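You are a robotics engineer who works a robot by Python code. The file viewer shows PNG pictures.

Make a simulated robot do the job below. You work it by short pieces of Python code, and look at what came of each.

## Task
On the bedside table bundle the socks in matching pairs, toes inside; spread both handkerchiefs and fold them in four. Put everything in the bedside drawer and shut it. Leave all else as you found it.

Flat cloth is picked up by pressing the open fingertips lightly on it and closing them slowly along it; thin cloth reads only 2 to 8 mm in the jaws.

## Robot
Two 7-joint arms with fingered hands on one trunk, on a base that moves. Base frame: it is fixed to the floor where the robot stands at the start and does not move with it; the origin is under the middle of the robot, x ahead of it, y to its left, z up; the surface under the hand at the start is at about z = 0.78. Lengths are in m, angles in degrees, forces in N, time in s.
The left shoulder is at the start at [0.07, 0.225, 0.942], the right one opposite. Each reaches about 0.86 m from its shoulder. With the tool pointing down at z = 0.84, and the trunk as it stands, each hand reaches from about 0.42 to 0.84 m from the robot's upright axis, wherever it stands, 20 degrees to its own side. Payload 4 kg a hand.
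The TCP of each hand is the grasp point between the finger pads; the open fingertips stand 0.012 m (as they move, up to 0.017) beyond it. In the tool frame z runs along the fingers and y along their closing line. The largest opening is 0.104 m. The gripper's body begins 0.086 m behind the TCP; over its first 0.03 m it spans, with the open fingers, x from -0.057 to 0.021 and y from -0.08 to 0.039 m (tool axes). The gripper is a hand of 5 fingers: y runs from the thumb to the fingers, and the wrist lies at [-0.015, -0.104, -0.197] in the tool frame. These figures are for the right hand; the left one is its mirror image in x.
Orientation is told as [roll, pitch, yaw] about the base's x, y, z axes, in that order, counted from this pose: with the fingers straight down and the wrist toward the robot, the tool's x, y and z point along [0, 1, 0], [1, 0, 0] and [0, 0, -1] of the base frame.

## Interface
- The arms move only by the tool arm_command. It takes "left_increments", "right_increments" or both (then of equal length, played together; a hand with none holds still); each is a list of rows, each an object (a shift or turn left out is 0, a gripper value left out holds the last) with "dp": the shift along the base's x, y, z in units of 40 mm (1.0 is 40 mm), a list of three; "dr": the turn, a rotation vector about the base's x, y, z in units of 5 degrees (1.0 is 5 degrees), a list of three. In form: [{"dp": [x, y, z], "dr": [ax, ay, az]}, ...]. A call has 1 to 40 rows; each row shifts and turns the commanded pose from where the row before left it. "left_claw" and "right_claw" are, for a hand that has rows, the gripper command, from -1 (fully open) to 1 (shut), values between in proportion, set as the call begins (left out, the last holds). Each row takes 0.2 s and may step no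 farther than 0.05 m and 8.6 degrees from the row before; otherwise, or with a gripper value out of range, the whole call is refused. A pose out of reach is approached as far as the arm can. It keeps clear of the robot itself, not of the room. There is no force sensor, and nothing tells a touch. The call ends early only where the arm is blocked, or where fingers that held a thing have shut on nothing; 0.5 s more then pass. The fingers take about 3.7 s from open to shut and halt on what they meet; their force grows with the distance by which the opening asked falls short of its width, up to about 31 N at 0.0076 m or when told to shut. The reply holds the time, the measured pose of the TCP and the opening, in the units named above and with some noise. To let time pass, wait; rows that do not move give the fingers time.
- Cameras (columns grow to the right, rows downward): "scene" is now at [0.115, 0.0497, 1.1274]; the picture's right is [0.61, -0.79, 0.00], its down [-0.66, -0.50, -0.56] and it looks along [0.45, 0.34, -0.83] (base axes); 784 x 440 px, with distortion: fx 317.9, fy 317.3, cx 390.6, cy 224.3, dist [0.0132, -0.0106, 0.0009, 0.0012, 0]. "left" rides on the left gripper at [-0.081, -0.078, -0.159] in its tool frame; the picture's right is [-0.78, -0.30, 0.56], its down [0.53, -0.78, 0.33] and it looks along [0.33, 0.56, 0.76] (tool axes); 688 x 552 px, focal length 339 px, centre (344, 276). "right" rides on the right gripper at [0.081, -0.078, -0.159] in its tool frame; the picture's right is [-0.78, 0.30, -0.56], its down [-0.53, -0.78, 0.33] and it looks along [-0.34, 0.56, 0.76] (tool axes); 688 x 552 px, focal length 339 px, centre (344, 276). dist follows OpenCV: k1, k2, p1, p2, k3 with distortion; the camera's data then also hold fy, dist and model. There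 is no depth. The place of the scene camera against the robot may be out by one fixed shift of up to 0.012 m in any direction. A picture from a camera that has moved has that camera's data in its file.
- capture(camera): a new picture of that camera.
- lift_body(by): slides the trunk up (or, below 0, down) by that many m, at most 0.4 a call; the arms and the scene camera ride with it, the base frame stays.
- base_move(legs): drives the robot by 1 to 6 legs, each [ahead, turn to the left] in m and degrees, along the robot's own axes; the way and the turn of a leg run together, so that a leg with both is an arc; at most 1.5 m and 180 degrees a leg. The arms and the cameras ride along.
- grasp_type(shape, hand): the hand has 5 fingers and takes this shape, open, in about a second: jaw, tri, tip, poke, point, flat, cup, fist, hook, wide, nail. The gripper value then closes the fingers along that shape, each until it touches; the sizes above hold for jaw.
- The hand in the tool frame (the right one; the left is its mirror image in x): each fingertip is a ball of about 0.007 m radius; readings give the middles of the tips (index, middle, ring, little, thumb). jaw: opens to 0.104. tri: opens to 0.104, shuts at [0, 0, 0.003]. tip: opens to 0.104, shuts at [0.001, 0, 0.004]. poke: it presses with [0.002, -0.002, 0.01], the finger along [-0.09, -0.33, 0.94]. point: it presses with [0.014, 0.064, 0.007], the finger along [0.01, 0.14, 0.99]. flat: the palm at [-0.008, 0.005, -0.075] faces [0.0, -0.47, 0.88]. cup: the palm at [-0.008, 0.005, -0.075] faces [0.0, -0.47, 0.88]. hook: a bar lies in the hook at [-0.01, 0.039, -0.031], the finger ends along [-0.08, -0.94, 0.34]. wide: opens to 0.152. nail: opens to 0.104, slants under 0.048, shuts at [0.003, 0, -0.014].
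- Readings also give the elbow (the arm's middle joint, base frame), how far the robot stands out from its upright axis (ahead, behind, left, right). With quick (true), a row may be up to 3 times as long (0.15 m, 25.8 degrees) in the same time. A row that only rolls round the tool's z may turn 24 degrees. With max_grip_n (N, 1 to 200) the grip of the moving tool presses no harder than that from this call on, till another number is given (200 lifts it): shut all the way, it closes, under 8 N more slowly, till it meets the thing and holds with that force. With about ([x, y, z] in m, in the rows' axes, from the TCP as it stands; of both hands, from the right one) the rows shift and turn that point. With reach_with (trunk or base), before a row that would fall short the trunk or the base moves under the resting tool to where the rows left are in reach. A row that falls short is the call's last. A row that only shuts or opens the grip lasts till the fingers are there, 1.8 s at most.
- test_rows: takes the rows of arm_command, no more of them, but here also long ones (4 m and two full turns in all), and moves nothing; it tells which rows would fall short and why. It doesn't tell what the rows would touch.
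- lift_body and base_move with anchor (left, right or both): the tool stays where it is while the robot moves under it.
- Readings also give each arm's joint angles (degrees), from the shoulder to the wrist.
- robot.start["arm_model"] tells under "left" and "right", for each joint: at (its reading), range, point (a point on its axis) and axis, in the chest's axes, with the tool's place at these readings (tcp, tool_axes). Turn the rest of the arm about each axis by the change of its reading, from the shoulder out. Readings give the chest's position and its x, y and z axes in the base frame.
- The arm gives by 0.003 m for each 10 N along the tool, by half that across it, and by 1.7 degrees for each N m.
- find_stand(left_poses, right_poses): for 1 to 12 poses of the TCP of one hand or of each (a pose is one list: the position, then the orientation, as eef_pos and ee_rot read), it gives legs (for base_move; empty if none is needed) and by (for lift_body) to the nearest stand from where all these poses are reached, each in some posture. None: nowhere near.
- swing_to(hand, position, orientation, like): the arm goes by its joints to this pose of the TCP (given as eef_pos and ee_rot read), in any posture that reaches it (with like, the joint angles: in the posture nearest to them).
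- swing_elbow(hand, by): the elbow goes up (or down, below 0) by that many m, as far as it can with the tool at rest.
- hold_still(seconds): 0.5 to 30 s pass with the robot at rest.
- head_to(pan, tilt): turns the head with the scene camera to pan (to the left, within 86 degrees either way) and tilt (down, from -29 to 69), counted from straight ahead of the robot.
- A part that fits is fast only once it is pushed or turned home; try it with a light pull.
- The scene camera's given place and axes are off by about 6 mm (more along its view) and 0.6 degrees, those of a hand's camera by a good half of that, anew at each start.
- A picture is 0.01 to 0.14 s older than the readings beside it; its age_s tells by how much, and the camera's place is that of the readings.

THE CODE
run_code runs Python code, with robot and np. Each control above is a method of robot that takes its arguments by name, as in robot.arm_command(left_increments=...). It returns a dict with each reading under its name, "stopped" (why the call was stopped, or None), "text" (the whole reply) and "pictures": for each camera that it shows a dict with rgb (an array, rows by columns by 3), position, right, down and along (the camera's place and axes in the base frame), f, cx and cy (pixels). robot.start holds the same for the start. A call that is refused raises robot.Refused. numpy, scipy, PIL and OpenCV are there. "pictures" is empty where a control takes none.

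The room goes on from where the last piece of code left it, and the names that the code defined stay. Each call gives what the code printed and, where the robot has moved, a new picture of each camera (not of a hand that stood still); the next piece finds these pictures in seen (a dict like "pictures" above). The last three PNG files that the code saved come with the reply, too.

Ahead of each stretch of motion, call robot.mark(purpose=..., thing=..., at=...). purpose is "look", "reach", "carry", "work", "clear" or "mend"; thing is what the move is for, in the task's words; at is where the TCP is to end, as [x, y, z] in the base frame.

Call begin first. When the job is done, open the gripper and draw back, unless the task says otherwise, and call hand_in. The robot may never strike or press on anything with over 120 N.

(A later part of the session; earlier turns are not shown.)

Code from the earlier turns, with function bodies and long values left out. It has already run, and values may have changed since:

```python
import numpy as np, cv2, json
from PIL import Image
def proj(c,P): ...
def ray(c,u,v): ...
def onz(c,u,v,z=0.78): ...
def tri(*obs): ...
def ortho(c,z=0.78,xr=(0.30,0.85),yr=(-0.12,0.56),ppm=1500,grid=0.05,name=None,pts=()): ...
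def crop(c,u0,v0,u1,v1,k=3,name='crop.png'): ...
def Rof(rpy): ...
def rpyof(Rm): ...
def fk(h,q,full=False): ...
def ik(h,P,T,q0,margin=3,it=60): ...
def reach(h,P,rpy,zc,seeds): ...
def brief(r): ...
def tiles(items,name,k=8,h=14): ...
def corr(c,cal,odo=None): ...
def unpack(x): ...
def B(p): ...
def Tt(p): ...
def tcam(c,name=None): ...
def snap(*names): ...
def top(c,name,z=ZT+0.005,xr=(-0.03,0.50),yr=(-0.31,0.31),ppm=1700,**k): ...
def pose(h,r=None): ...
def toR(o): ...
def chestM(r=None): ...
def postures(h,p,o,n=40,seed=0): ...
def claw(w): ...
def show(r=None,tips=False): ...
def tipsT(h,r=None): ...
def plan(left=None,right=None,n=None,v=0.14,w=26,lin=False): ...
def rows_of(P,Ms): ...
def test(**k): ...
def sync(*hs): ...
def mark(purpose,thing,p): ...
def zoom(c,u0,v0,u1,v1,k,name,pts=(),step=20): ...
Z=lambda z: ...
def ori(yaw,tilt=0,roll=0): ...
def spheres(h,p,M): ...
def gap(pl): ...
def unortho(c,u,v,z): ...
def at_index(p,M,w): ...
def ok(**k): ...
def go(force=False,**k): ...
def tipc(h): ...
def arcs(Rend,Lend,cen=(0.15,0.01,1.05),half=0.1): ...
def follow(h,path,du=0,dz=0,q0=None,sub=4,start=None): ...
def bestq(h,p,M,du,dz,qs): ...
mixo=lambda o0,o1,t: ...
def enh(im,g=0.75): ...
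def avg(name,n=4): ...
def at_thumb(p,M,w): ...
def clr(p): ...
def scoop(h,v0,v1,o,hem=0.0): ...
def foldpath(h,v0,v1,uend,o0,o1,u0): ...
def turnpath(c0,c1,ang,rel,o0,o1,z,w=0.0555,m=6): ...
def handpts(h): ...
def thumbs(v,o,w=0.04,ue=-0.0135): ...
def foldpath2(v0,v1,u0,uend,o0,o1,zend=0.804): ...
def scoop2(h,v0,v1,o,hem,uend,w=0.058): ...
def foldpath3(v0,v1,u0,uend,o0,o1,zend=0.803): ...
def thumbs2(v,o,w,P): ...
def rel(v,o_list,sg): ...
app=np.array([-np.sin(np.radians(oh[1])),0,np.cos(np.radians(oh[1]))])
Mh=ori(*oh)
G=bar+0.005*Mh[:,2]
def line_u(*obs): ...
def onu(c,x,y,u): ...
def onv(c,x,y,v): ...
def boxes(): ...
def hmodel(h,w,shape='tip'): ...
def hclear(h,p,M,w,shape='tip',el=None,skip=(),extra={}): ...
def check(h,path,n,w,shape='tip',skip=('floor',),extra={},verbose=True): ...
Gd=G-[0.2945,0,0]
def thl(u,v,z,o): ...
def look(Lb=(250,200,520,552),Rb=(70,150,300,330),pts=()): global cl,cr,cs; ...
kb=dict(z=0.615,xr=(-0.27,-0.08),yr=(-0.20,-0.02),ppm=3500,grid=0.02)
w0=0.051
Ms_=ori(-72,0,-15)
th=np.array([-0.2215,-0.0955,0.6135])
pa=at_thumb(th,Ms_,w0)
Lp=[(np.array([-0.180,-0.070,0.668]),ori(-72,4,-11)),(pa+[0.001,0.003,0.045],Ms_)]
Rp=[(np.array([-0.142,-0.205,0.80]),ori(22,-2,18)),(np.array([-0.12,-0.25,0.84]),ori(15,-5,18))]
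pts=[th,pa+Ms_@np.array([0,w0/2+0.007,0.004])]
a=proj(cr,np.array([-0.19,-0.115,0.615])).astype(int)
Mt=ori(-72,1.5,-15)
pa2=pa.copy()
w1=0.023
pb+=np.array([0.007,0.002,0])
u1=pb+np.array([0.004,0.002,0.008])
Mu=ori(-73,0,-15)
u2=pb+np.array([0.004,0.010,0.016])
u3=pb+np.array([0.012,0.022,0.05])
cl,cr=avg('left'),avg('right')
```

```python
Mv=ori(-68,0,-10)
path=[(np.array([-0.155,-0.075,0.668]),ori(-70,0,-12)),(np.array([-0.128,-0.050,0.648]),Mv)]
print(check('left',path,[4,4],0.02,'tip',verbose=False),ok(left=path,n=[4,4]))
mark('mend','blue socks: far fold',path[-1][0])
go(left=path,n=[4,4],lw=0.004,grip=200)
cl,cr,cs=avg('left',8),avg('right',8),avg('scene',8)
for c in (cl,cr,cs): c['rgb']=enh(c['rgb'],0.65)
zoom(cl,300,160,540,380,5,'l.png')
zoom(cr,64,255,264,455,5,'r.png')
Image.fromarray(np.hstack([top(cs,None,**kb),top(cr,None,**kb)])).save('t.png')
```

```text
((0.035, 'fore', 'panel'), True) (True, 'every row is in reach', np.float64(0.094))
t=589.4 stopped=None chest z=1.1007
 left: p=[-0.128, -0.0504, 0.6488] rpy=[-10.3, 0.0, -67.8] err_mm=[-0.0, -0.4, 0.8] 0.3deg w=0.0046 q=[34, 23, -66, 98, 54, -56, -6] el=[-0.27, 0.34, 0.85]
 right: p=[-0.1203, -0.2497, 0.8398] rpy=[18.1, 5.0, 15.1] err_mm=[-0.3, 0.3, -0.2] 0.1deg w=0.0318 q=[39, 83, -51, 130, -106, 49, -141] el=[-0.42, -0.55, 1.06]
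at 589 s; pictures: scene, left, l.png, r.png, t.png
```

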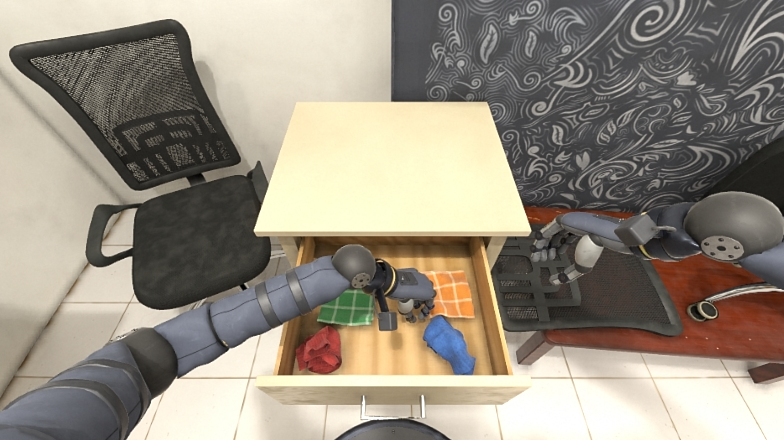

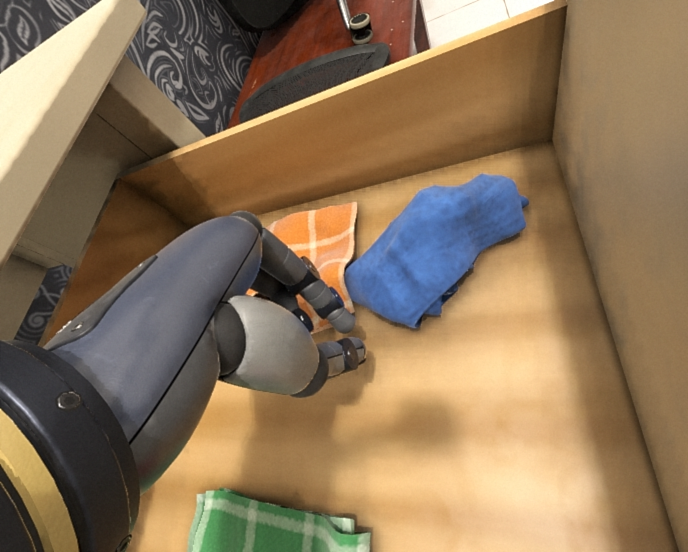

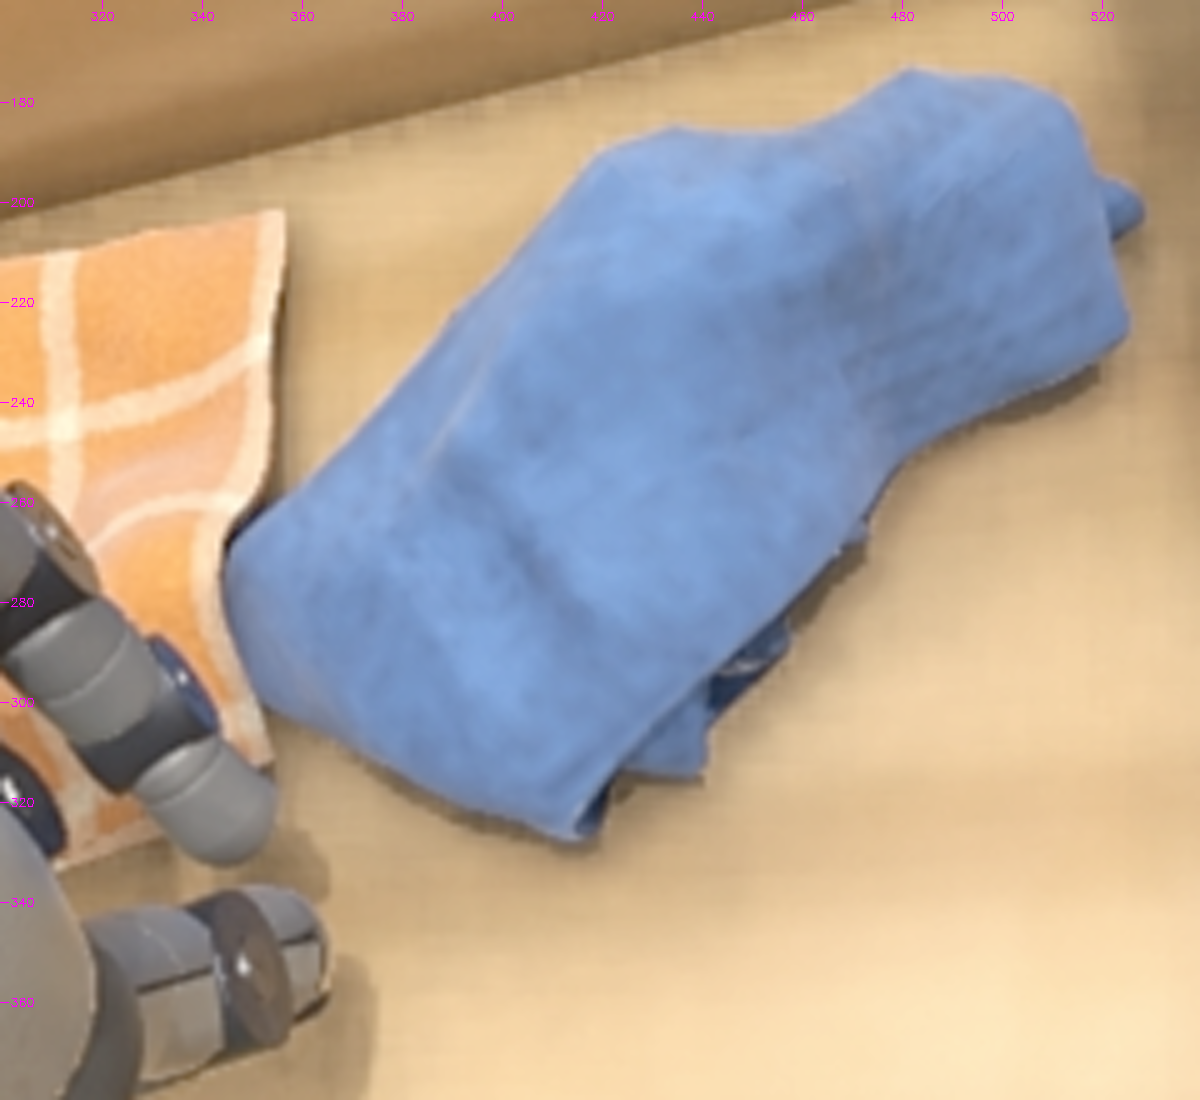

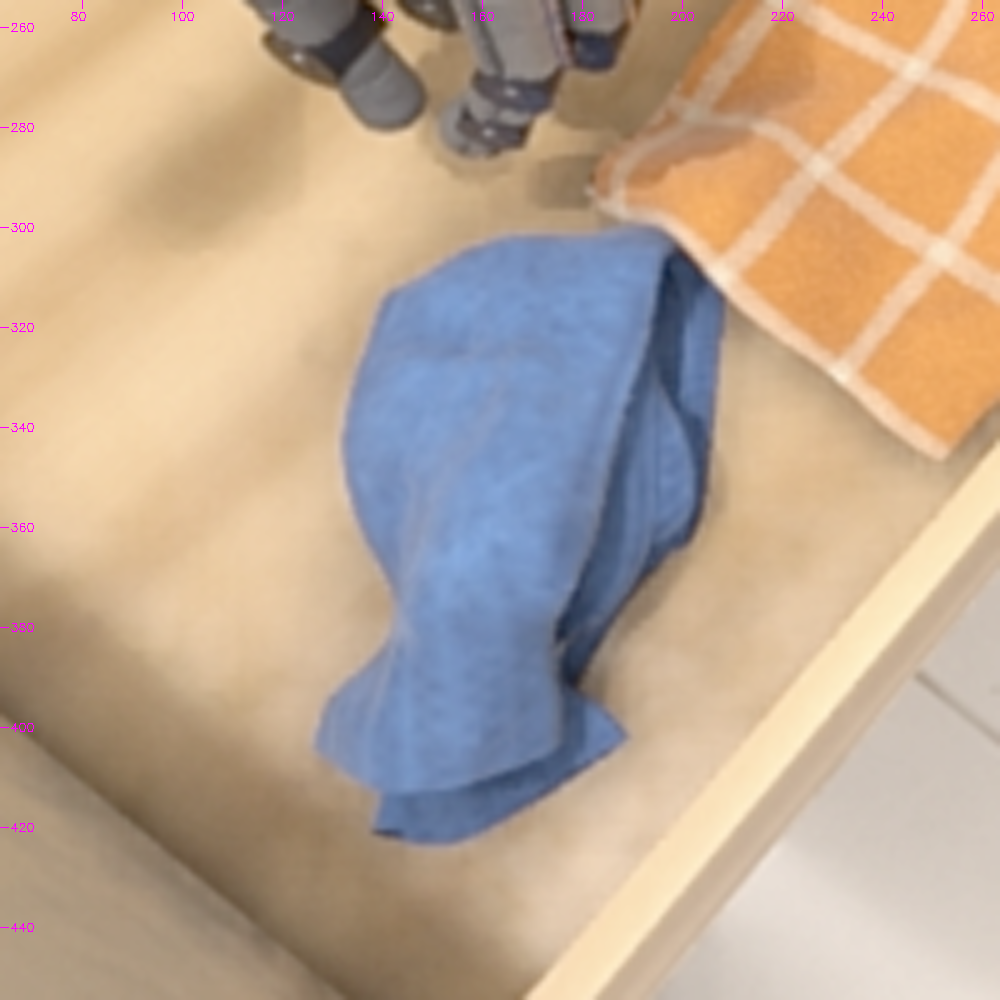

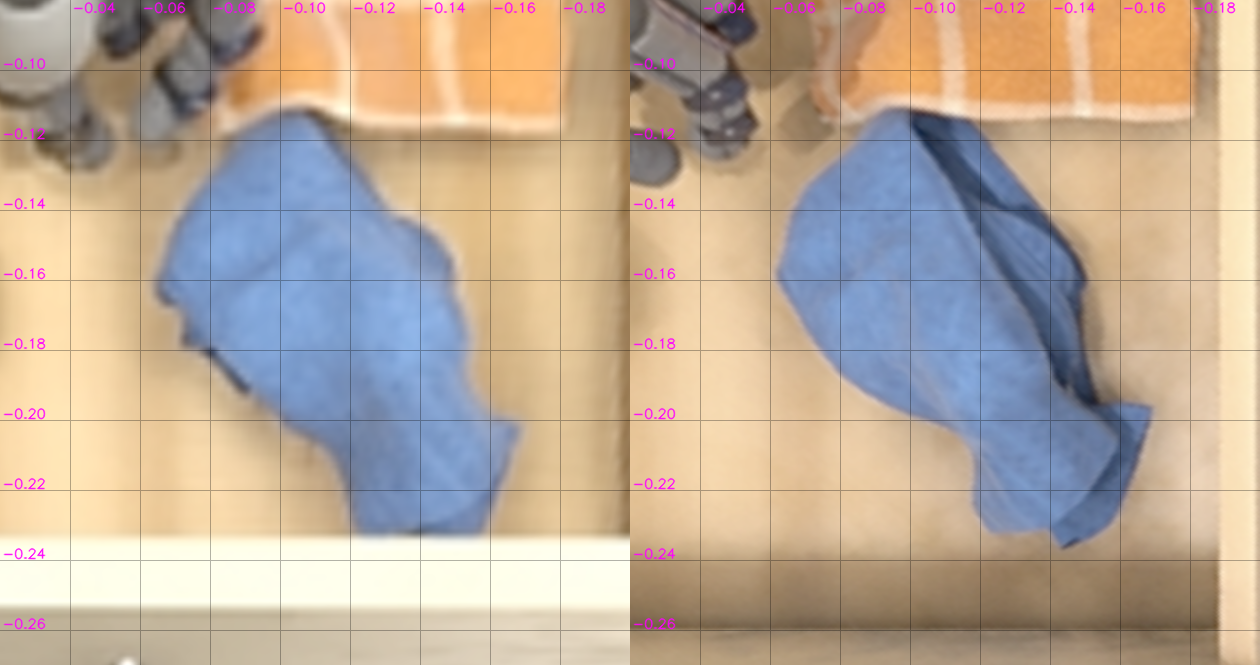

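```python
Mw=ori(-72,-3,-10)
s0=np.array([-0.1235,-0.057,0.6195]); s1=np.array([-0.138,-0.075,0.6195]); s2=np.array([-0.186,-0.117,0.6195])
path=[(s0,Mw),(s1,Mw),(s2,Mw)]; n=[4,3,9]
c_=check('left',path,n,0.006,'tip',verbose=False); print(c_,ok(left=path,n=n))
assert c_[0][0]>0.006
mark('mend','blue socks: tuck the cuffs in',s2)
go(left=path,n=n,tips=True)
cl,cr,cs=avg('left',6),avg('right',6),avg('scene',6)
for c in (cl,cr,cs): c['rgb']=enh(c['rgb'],0.6)
zoom(cl,260,160,520,420,4,'l.png')
zoom(cr,44,295,244,495,5,'r.png')
```

```text
((0.017, 'cam', 'panel'), True) (True, 'every row is in reach', np.float64(0.12))
t=592.9 stopped=None chest z=1.1006
 left: p=[-0.186, -0.1172, 0.6205] rpy=[-10.0, 3.0, -71.5] err_mm=[0.0, -0.2, 1.0] 0.5deg w=0.0046 q=[31, 13, -72, 94, 43, -58, 0] el=[-0.28, 0.28, 0.82]
    tips [[-0.0007, 0.0089, 0.004], [0.0084, -0.0047, -0.047], [0.0249, -0.0064, -0.0563], [0.0359, -0.009, -0.062], [0.0, -0.0096, 0.0032]] low z [0.6092, 0.6585, 0.6649, 0.6687, 0.6109]
 right: p=[-0.1202, -0.2499, 0.8397] rpy=[18.1, 5.0, 15.1] err_mm=[-0.2, 0.1, -0.3] 0.1deg w=0.0318 q=[39, 83, -51, 130, -106, 49, -141] el=[-0.42, -0.55, 1.06]
    tips [[0.0063, 0.0236, 0.0042], [-0.01, 0.0231, 0.0038], [-0.027, 0.0239, 0.0], [-0.0423, 0.0251, -0.0121], [-0.0001, -0.0232, 0.003]] low z [0.8286, 0.824, 0.8223, 0.8289, 0.8319]
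at 593 s; pictures: scene, left, l.png, r.png
```

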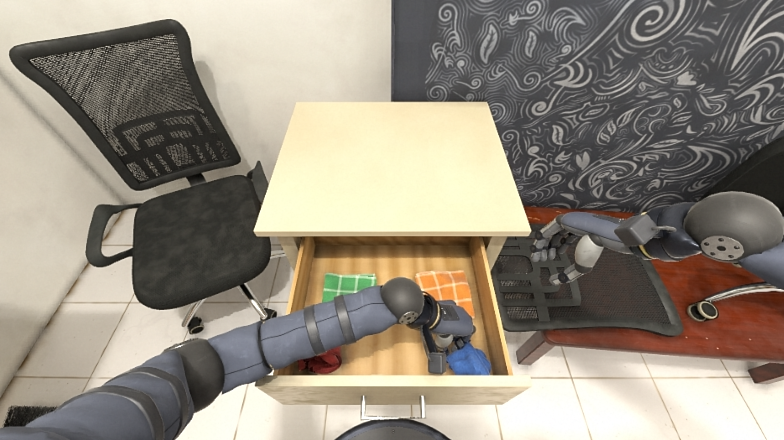

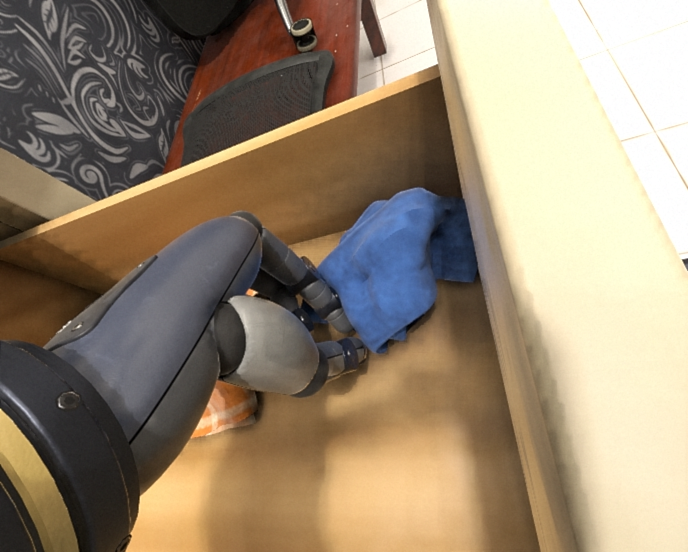

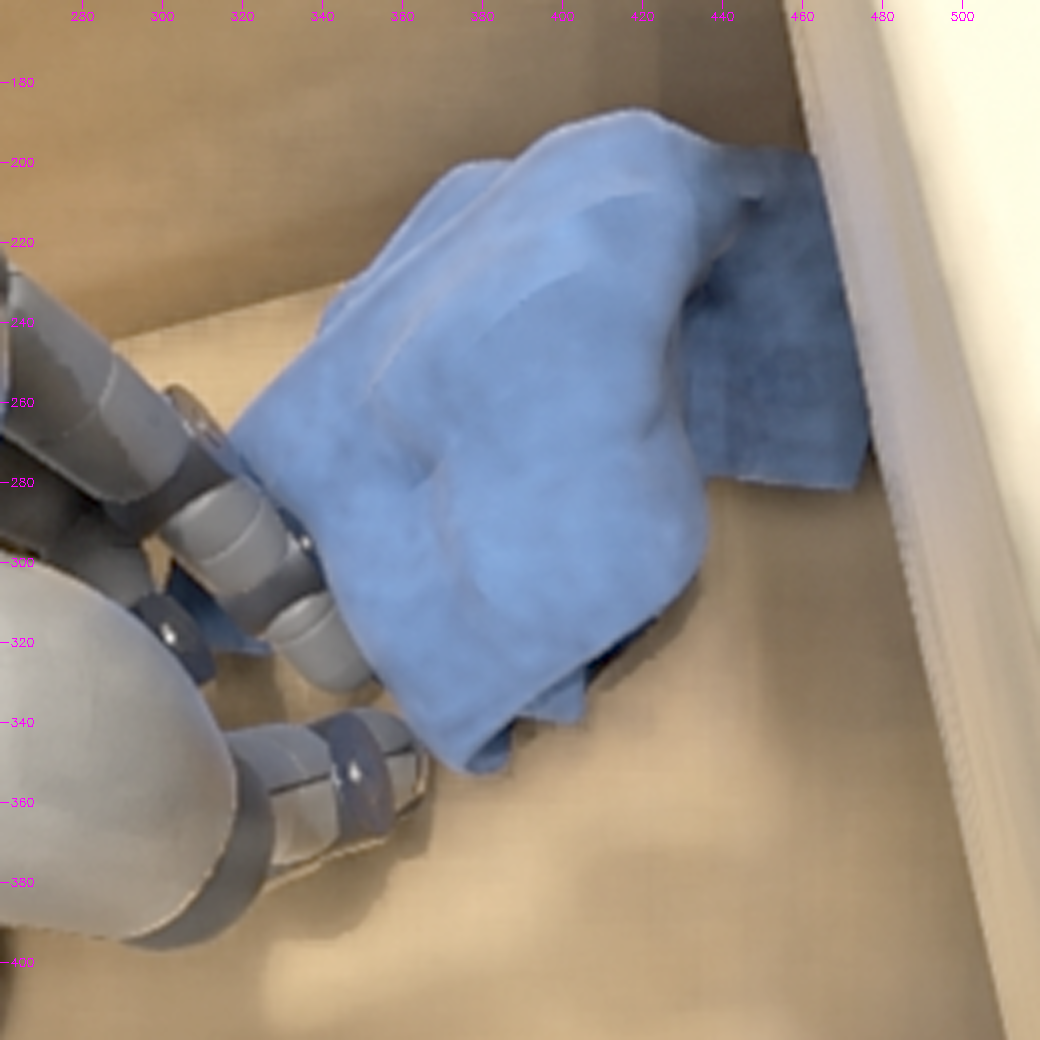

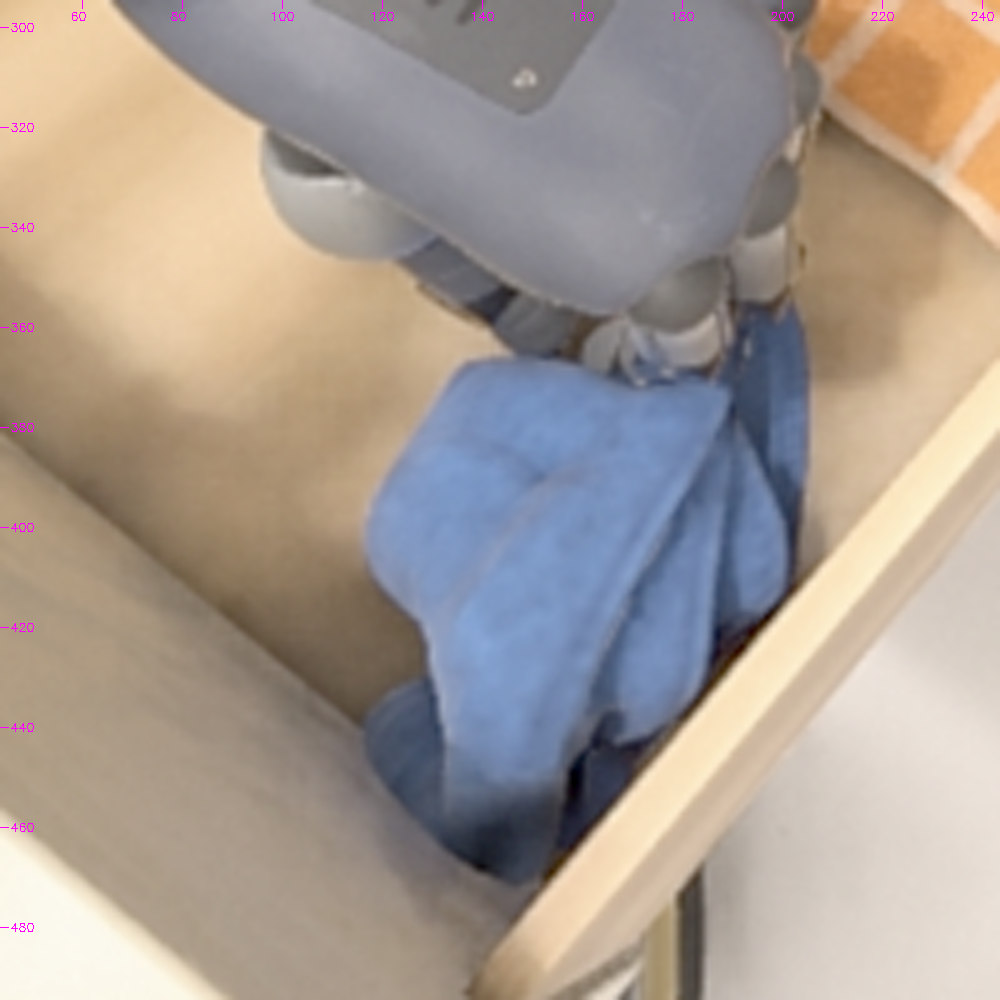

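```python
path=[(s2+np.array([0.016,0.018,0.004]),Mw),(np.array([-0.150,-0.055,0.665]),ori(-68,0,-9)),(np.array([-0.150,0.0,0.71]),ori(-60,2,-8))]; n=[3,3,3]
c_=check('left',path,n,0.006,'tip',verbose=False); print(c_,ok(left=path,n=n))
assert c_[0][0]>0.006
mark('clear','blue socks',path[-1][0])
go(left=path,n=n)
cl,cr,cs=avg('left',8),avg('right',8),avg('scene',8)
for c in (cl,cr,cs): c['rgb']=enh(c['rgb'],0.65)
zoom(cl,150,100,520,552,3,'l.png')
zoom(cr,0,110,330,500,3,'r.png')
zoom(cs,270,230,520,390,6,'s.png')
```

```text
((0.018, 'cam', 'panel'), True) (True, 'every row is in reach', np.float64(0.12))
t=595.2 stopped=None chest z=1.1006
 left: p=[-0.1499, -0.0004, 0.7107] rpy=[-8.1, -2.2, -59.7] err_mm=[0.1, -0.4, 0.7] 0.3deg w=0.0046 q=[30, 34, -61, 118, 46, -60, 9] el=[-0.31, 0.39, 0.86]
 right: p=[-0.1203, -0.2499, 0.8397] rpy=[18.1, 5.0, 15.1] err_mm=[-0.3, 0.1, -0.3] 0.1deg w=0.0318 q=[39, 83, -51, 130, -106, 49, -141] el=[-0.42, -0.55, 1.06]
at 595 s; pictures: scene, left, l.png, r.png, s.png
```

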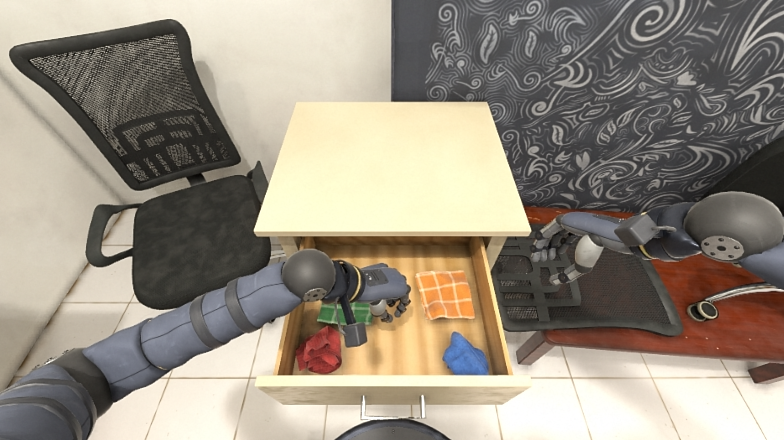

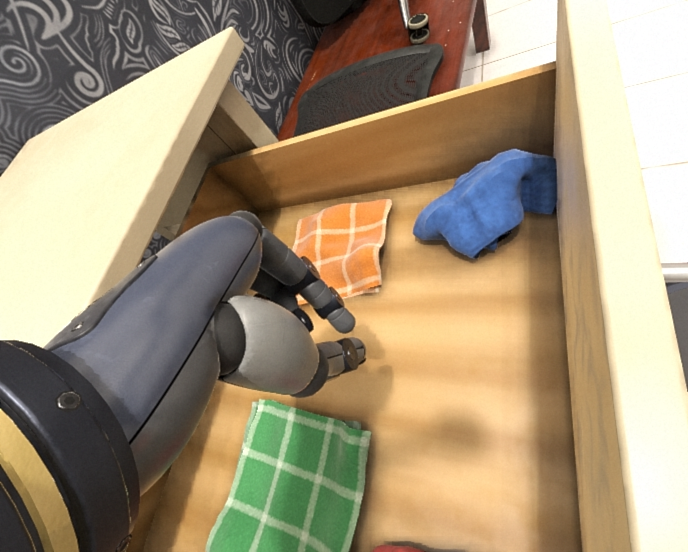

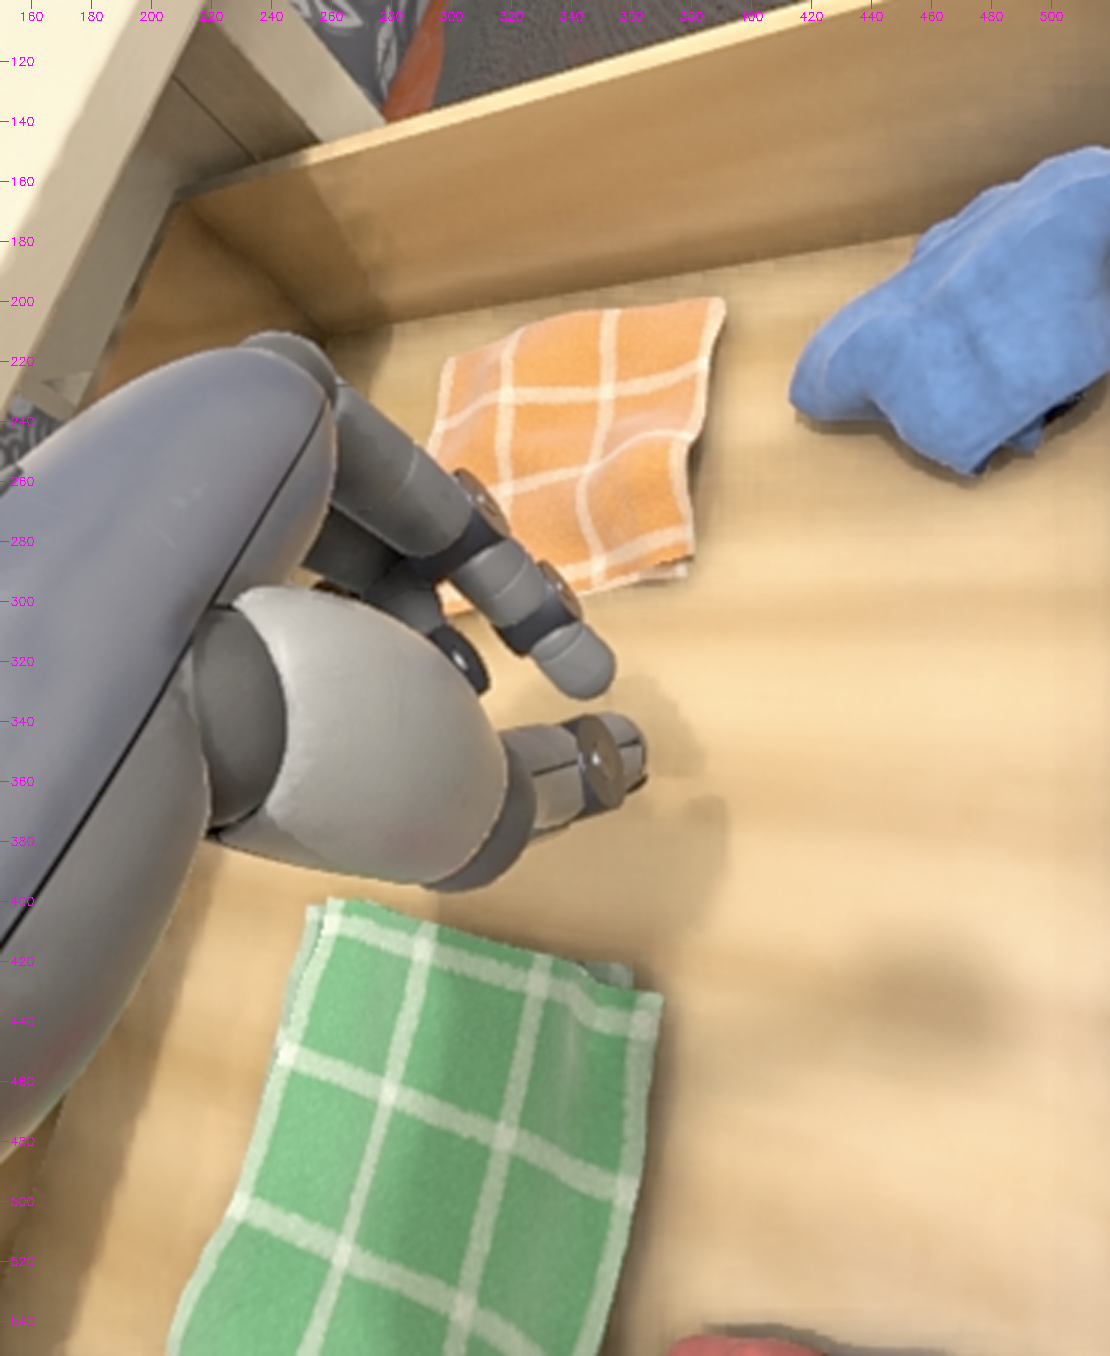

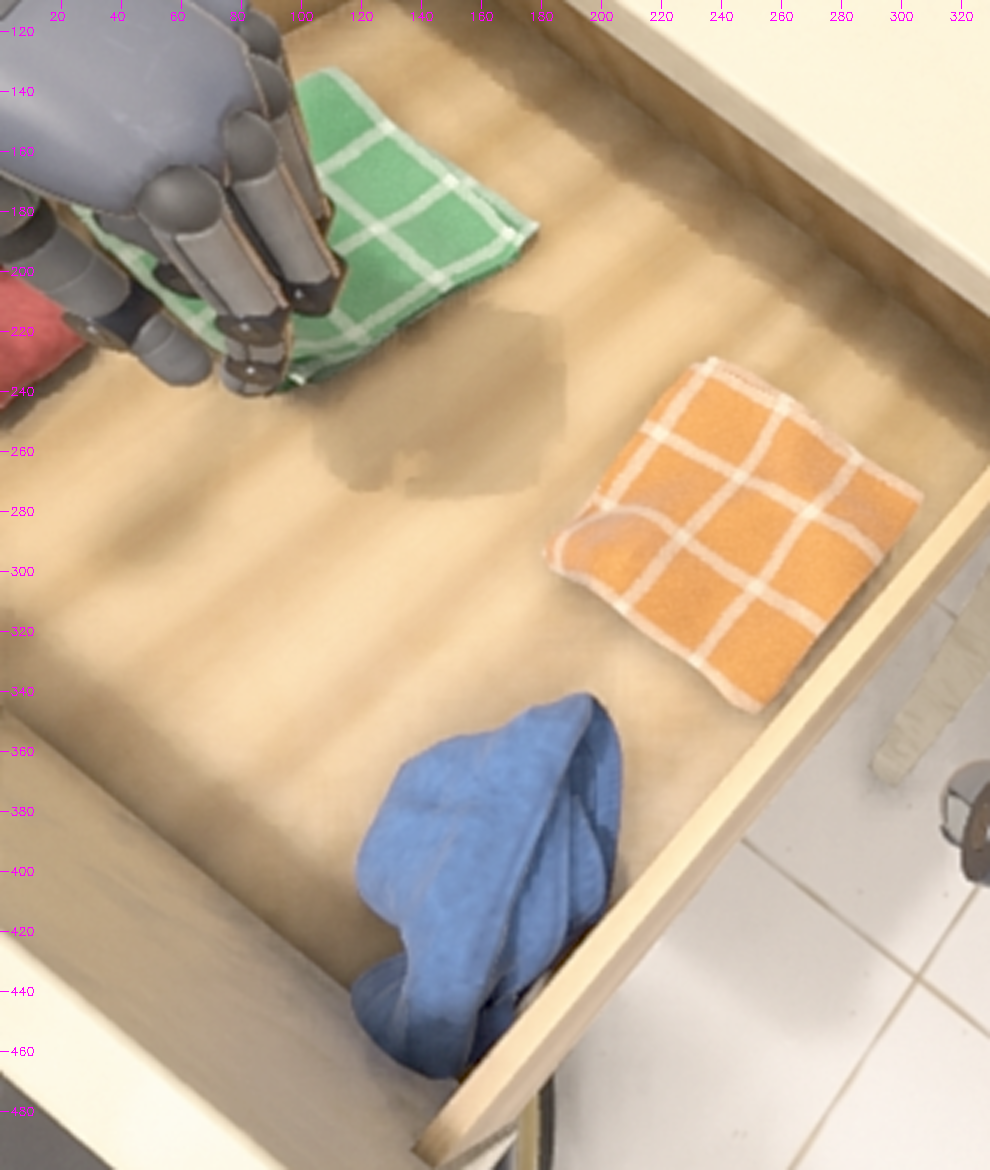

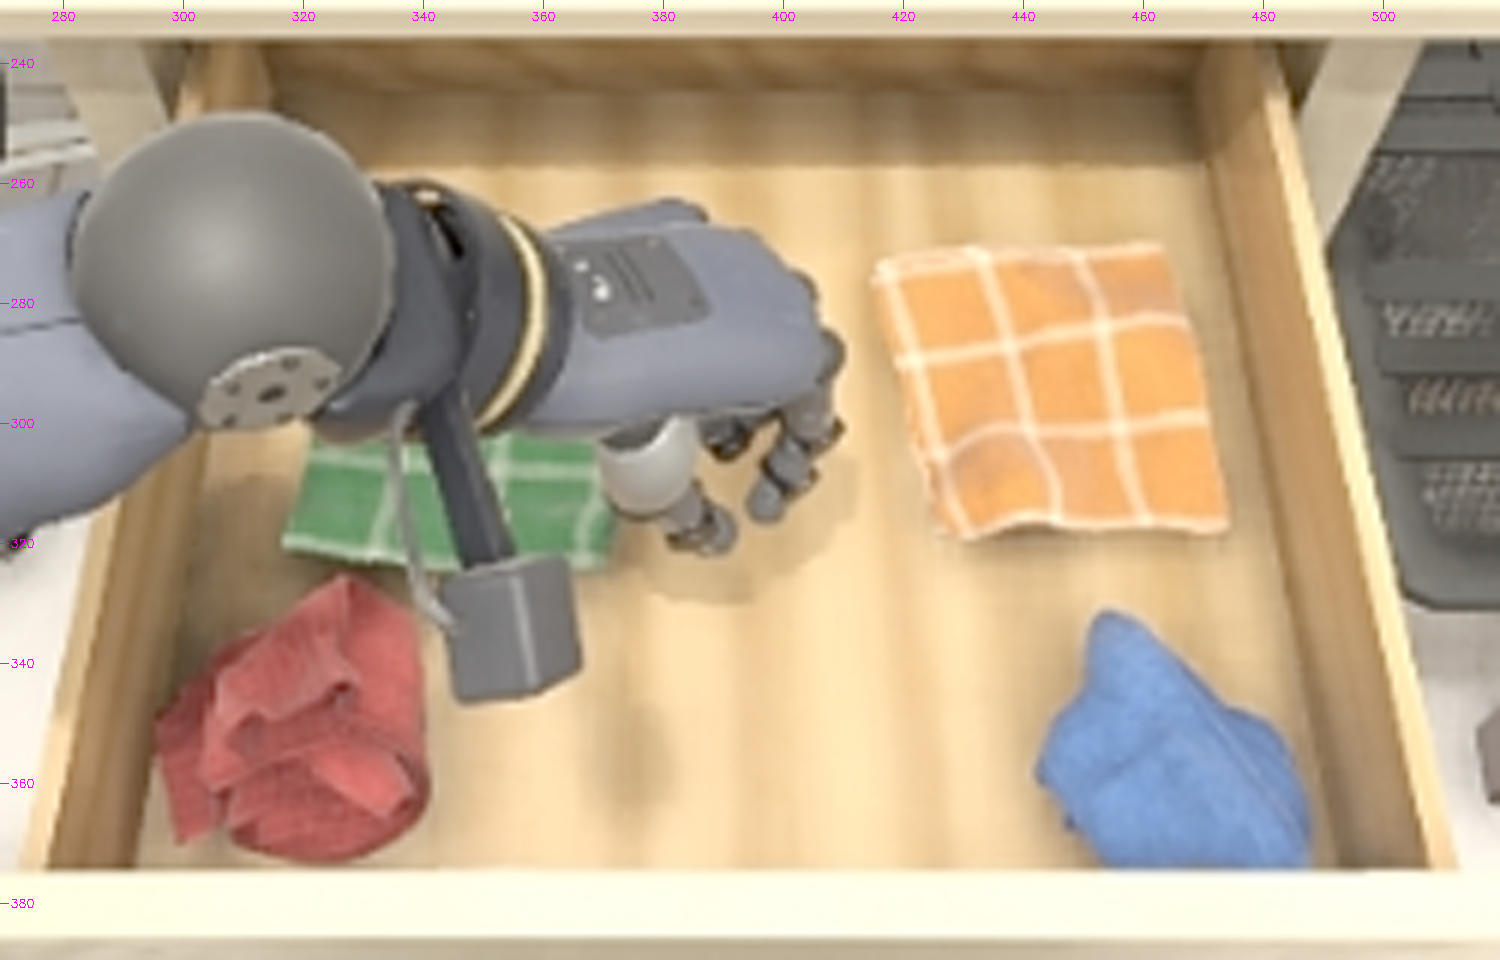

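```python
kb=dict(z=0.615,xr=(-0.28,-0.10),yr=(-0.22,-0.06),ppm=3000,grid=0.02)
Image.fromarray(np.hstack([top(cs,None,**kb),top(cr,None,**kb),top(cl,None,**kb)])).save('t.png')
for nm,obs in [('far right corner',[(cl,413,231),(cr,195,341),(cs,454,331)]),('far left corner',[(cl,474,258),(cs,442.5,358)]),('hump',[(cl,513,149),(cr,150,432)]),('cuff left',[(cl,555,214),(cr,117,442)])]:
    print(nm,tri(*obs))
```

```text
far right corner (array([-0.14815414, -0.13044903,  0.62015678]), [0.0005, 0.0016, 0.0014])
far left corner (array([-0.20166432, -0.10267941,  0.61132651]), [0.0004, 0.0004])
hump (array([-0.2336121 , -0.16873098,  0.65941985]), [0.0015, 0.0015])
cuff left (array([-0.26186794, -0.14092425,  0.60760808]), [0.0005, 0.0005])
at 595 s; pictures: t.png
```

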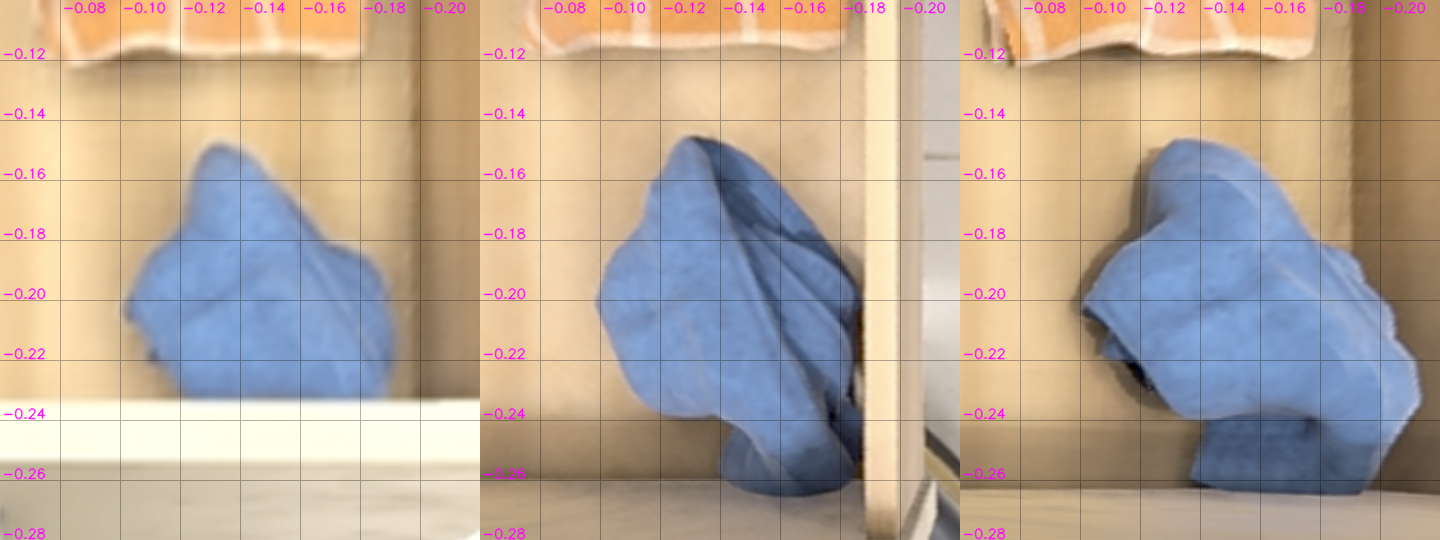

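```python
Mw=ori(-78,-3,-10)
t0=np.array([-0.1325,-0.130,0.6205]); t1=np.array([-0.196,-0.142,0.6205])
path=[(np.array([-0.137,-0.085,0.685]),ori(-70,0,-9)),(t0+[0,0.004,0.028],Mw),(t0,Mw),(t1,Mw)]; n=[4,3,3,8]
c_=check('left',path,n,0.006,'tip',verbose=False); print(c_,ok(left=path,n=n))
assert c_[0][0]>0.006
mark('mend','blue socks: loose corner',t1)
go(left=path,n=n,tips=True)
cl,cr=avg('left',4),avg('right',4)
for c in (cl,cr): c['rgb']=enh(c['rgb'],0.6)
zoom(cl,260,190,500,430,4,'l.png')
zoom(cr,44,295,244,495,4,'r.png')
```

```text
((0.012, 'ipip', 'wr'), True) (True, 'every row is in reach', np.float64(0.088))
t=599.1 stopped=None chest z=1.1009
 left: p=[-0.1961, -0.142, 0.6215] rpy=[-10.0, 3.0, -77.6] err_mm=[-0.1, 0.0, 1.0] 0.4deg w=0.0046 q=[33, 9, -75, 90, 47, -58, -4] el=[-0.27, 0.25, 0.83]
    tips [[-0.0007, 0.0089, 0.004], [0.0084, -0.0047, -0.047], [0.0249, -0.0064, -0.0563], [0.0359, -0.009, -0.062], [0.0, -0.0096, 0.0032]] low z [0.6102, 0.6595, 0.6659, 0.6697, 0.6119]
 right: p=[-0.1203, -0.2499, 0.8397] rpy=[18.1, 5.0, 15.1] err_mm=[-0.3, 0.1, -0.3] 0.1deg w=0.0318 q=[39, 83, -51, 130, -106, 49, -141] el=[-0.42, -0.55, 1.06]
    tips [[0.0063, 0.0236, 0.0042], [-0.01, 0.0231, 0.0038], [-0.027, 0.0239, 0.0], [-0.0423, 0.0251, -0.0121], [-0.0001, -0.0232, 0.003]] low z [0.8286, 0.824, 0.8223, 0.8289, 0.8319]
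at 600 s; pictures: scene, left, l.png, r.png
```

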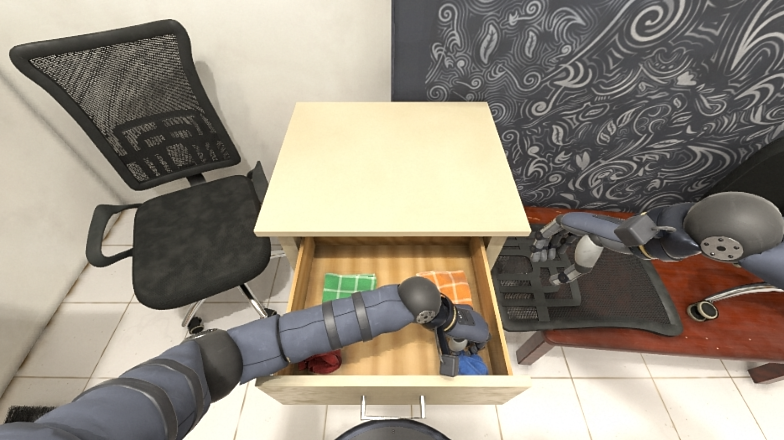

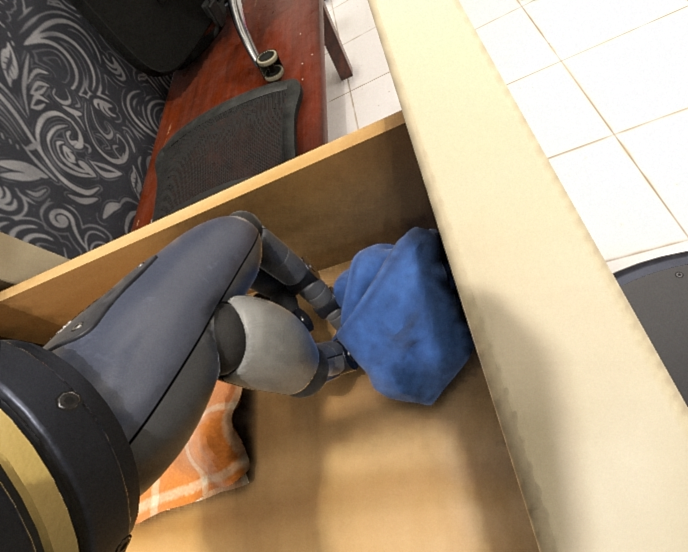

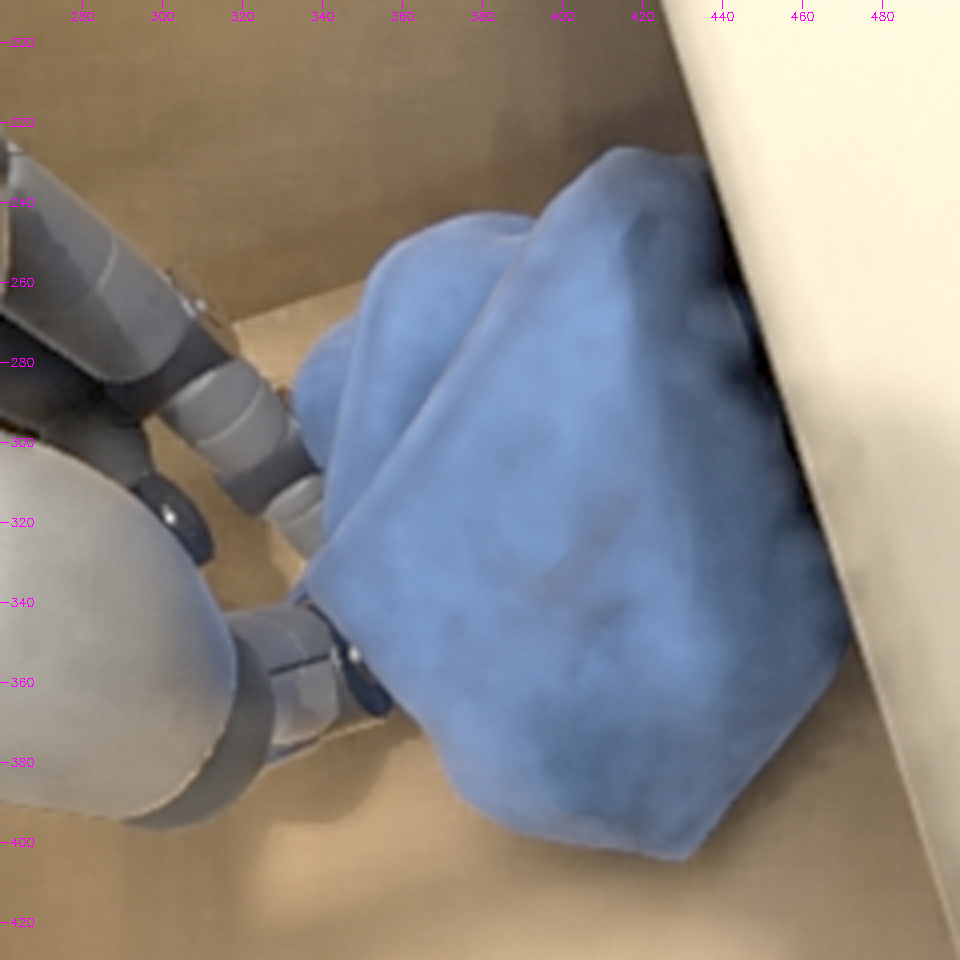

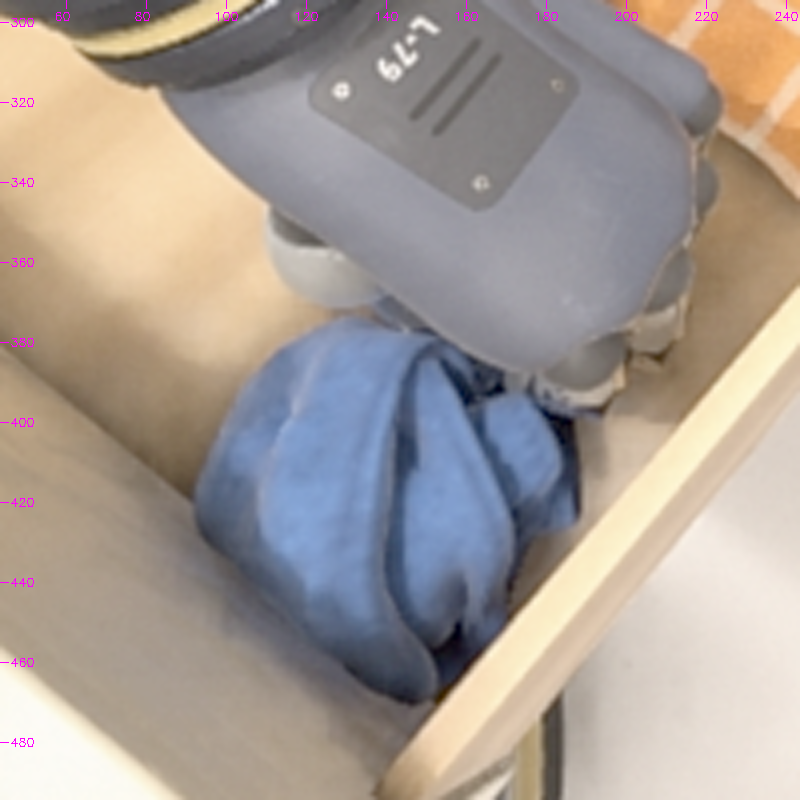

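```python
print(G,Gd,app,rpyof(Mh))
ex=[(t1+np.array([0.022,0.010,0.006]),Mw),(np.array([-0.155,-0.075,0.675]),ori(-70,0,-9)),(np.array([-0.155,0.04,0.755]),ori(-52,10,-10)),(np.array([-0.17,0.17,0.81]),ori(-38,24,-16))]
ap=[(np.array([-0.235,0.26,0.815]),ori(-28,36,-22)),(np.array([-0.338,0.15,0.742]),ori(-16,45,-45)),(Gd+0.026*app+np.array([0,0.012,0]),ori(-2,48,-40)),(Gd,Mh)]
print(check('left',ex,[3,3,4,4],0.03,'tip',verbose=False),ok(left=ex,n=[3,3,4,4]))
check('left',ex+ap,[3,3,4,4,4,6,5,3],0.03,'tip',verbose=True)
print(ok(left=ex+ap,n=[3,3,4,4,4,6,5,3]))
```

```text
[-0.01427197  0.02692169  0.67836359] [-0.30877197  0.02692169  0.67836359] [-0.74314483  0.          0.66913061] [-3.80000000e+01 -4.80000000e+01  3.18055468e-15]
((0.007, 'ipip', 'wr'), True) (True, 'every row is in reach', np.float64(0.101))
0 [-0.191 -0.141  0.621] (0.007, 'ipip', 'wr') 1 [34, 9, -75, 89, 48, -58, -6] [-0.27, 0.25, 0.83]
1 [-0.182 -0.137  0.623] (0.01, 'ipip', 'wr') 1 [35, 9, -74, 89, 49, -58, -7] [-0.26, 0.26, 0.83]
2 [-0.174 -0.132  0.626] (0.016, 'ipip', 'wr') 1 [35, 10, -74, 89, 51, -58, -8] [-0.26, 0.26, 0.84]
3 [-0.166 -0.12   0.637] (0.028, 'ipip', 'wr') 1 [36, 12, -72, 91, 51, -59, -7] [-0.26, 0.27, 0.84]
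4 [-0.158 -0.099  0.655] (0.044, 'fore', 'panel') 1 [35, 16, -70, 97, 50, -59, -3] [-0.26, 0.3, 0.84]
5 [-0.155 -0.075  0.675] (0.058, 'fore', 'panel') 1 [35, 21, -68, 104, 49, -60, 1] [-0.27, 0.32, 0.85]
6 [-0.155 -0.05   0.694] (0.066, 'fore', 'panel') 1 [33, 26, -66, 111, 47, -60, 5] [-0.28, 0.35, 0.85]
7 [-0.155 -0.021  0.716] (0.081, 'fore', 'panel') 1 [30, 33, -62, 118, 45, -59, 9] [-0.3, 0.38, 0.86]
8 [-0.155  0.009  0.737] (0.08, 'tmcp', 'panel') 1 [27, 39, -58, 124, 44, -56, 13] [-0.32, 0.42, 0.87]
9 [-0.155  0.04   0.755] (0.081, 'tmcp', 'panel') 1 [24, 46, -54, 129, 45, -52, 16] [-0.34, 0.45, 0.89]
10 [-0.156  0.072  0.772] (0.082, 'tip_', 'panel') 1 [20, 55, -49, 133, 47, -45, 18] [-0.37, 0.48, 0.91]
11 [-0.159  0.107  0.79 ] (0.082, 'tip_', 'panel') 1 [14, 65, -44, 136, 49, -34, 19] [-0.4, 0.52, 0.96]
12 [-0.164  0.14   0.803] (0.081, 'tip_', 'panel') 1 [6, 76, -40, 137, 50, -20, 22] [-0.43, 0.54, 1.01]
13 [-0.17  0.17  0.81] (0.078, 'tip_', 'panel') 1 [-10, 85, -28, 137, 39, -6, 35] [-0.44, 0.55, 1.06]
14 [-0.18   0.199  0.812] (0.07, 'tip_', 'panel') 1 [-63, 79, 23, 135, -40, 4, 110] [-0.49, 0.55, 1.06]
15 [-0.197  0.228  0.814] (0.064, 'ttip', 'panel') 1 [-62, 61, 27, 134, -53, 19, 117] [-0.58, 0.52, 1.02]
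16 [-0.217  0.251  0.815] (0.064, 'ttip', 'panel') 1 [-63, 49, 31, 132, -51, 30, 111] [-0.63, 0.48, 0.99]
17 [-0.235  0.26   0.815] (0.063, 'ttip', 'panel') 1 [-63, 41, 33, 131, -48, 37, 106] [-0.66, 0.45, 0.98]
18 [-0.254  0.255  0.811] (0.054, 'ttip', 'panel') 1 [-63, 36, 32, 130, -46, 43, 102] [-0.68, 0.43, 0.97]
19 [-0.277  0.24   0.801] (0.036, 'ttip', 'panel') 1 [-63, 31, 29, 128, -44, 48, 97] [-0.69, 0.4, 0.96]
20 [-0.299  0.22   0.786] (0.028, 'ttip', 'panel') 1 [-63, 26, 25, 126, -43, 52, 92] [-0.71, 0.38, 0.95]
21 [-0.319  0.196  0.77 ] (0.025, 'itip', 'panel') 1 [-62, 23, 20, 123, -43, 56, 88] [-0.71, 0.36, 0.94]
22 [-0.333  0.172  0.755] (0.027, 'rpip', 'panel') 1 [-62, 20, 15, 120, -44, 58, 85] [-0.72, 0.34, 0.94]
23 [-0.338  0.15   0.742] (0.015, 'lpip', 'panel') 1 [-60, 18, 11, 119, -45, 58, 83] [-0.72, 0.33, 0.93]
24 [-0.337  0.127  0.732] (0.016, 'lpip', 'panel') 1 [-59, 15, 8, 118, -48, 56, 81] [-0.72, 0.31, 0.92]
25 [-0.336  0.099  0.722] (0.019, 'lpip', 'panel') 1 [-60, 9, 4, 118, -50, 53, 76] [-0.72, 0.28, 0.92]
26 [-0.334  0.073  0.712] (0.023, 'lpip', 'panel') 1 [-60, 2, 1, 116, -52, 52, 70] [-0.73, 0.24, 0.92]
27 [-0.331  0.051  0.703] (0.025, 'itip', 'panel') 1 [-60, -4, -1, 114, -53, 51, 64] [-0.73, 0.2, 0.92]
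28 [-0.328  0.039  0.696] (0.022, 'itip', 'panel') 1 [-60, -8, -2, 112, -52, 51, 60] [-0.73, 0.18, 0.92]
29 [-0.322  0.033  0.688] (0.016, 'itip', 'panel') 1 [-59, -10, -2, 110, -53, 51, 58] [-0.72, 0.17, 0.92]
30 [-0.313  0.029  0.681] (0.007, 'itip', 'panel') 1 [-58, -11, -2, 109, -53, 50, 57] [-0.72, 0.16, 0.91]
31 [-0.309  0.027  0.678] (0.003, 'itip', 'panel') 1 [-57, -12, -2, 108, -53, 50, 56] [-0.72, 0.16, 0.91]
(True, 'every row is in reach', np.float64(0.101))
at 602 s; pictures: scene
```

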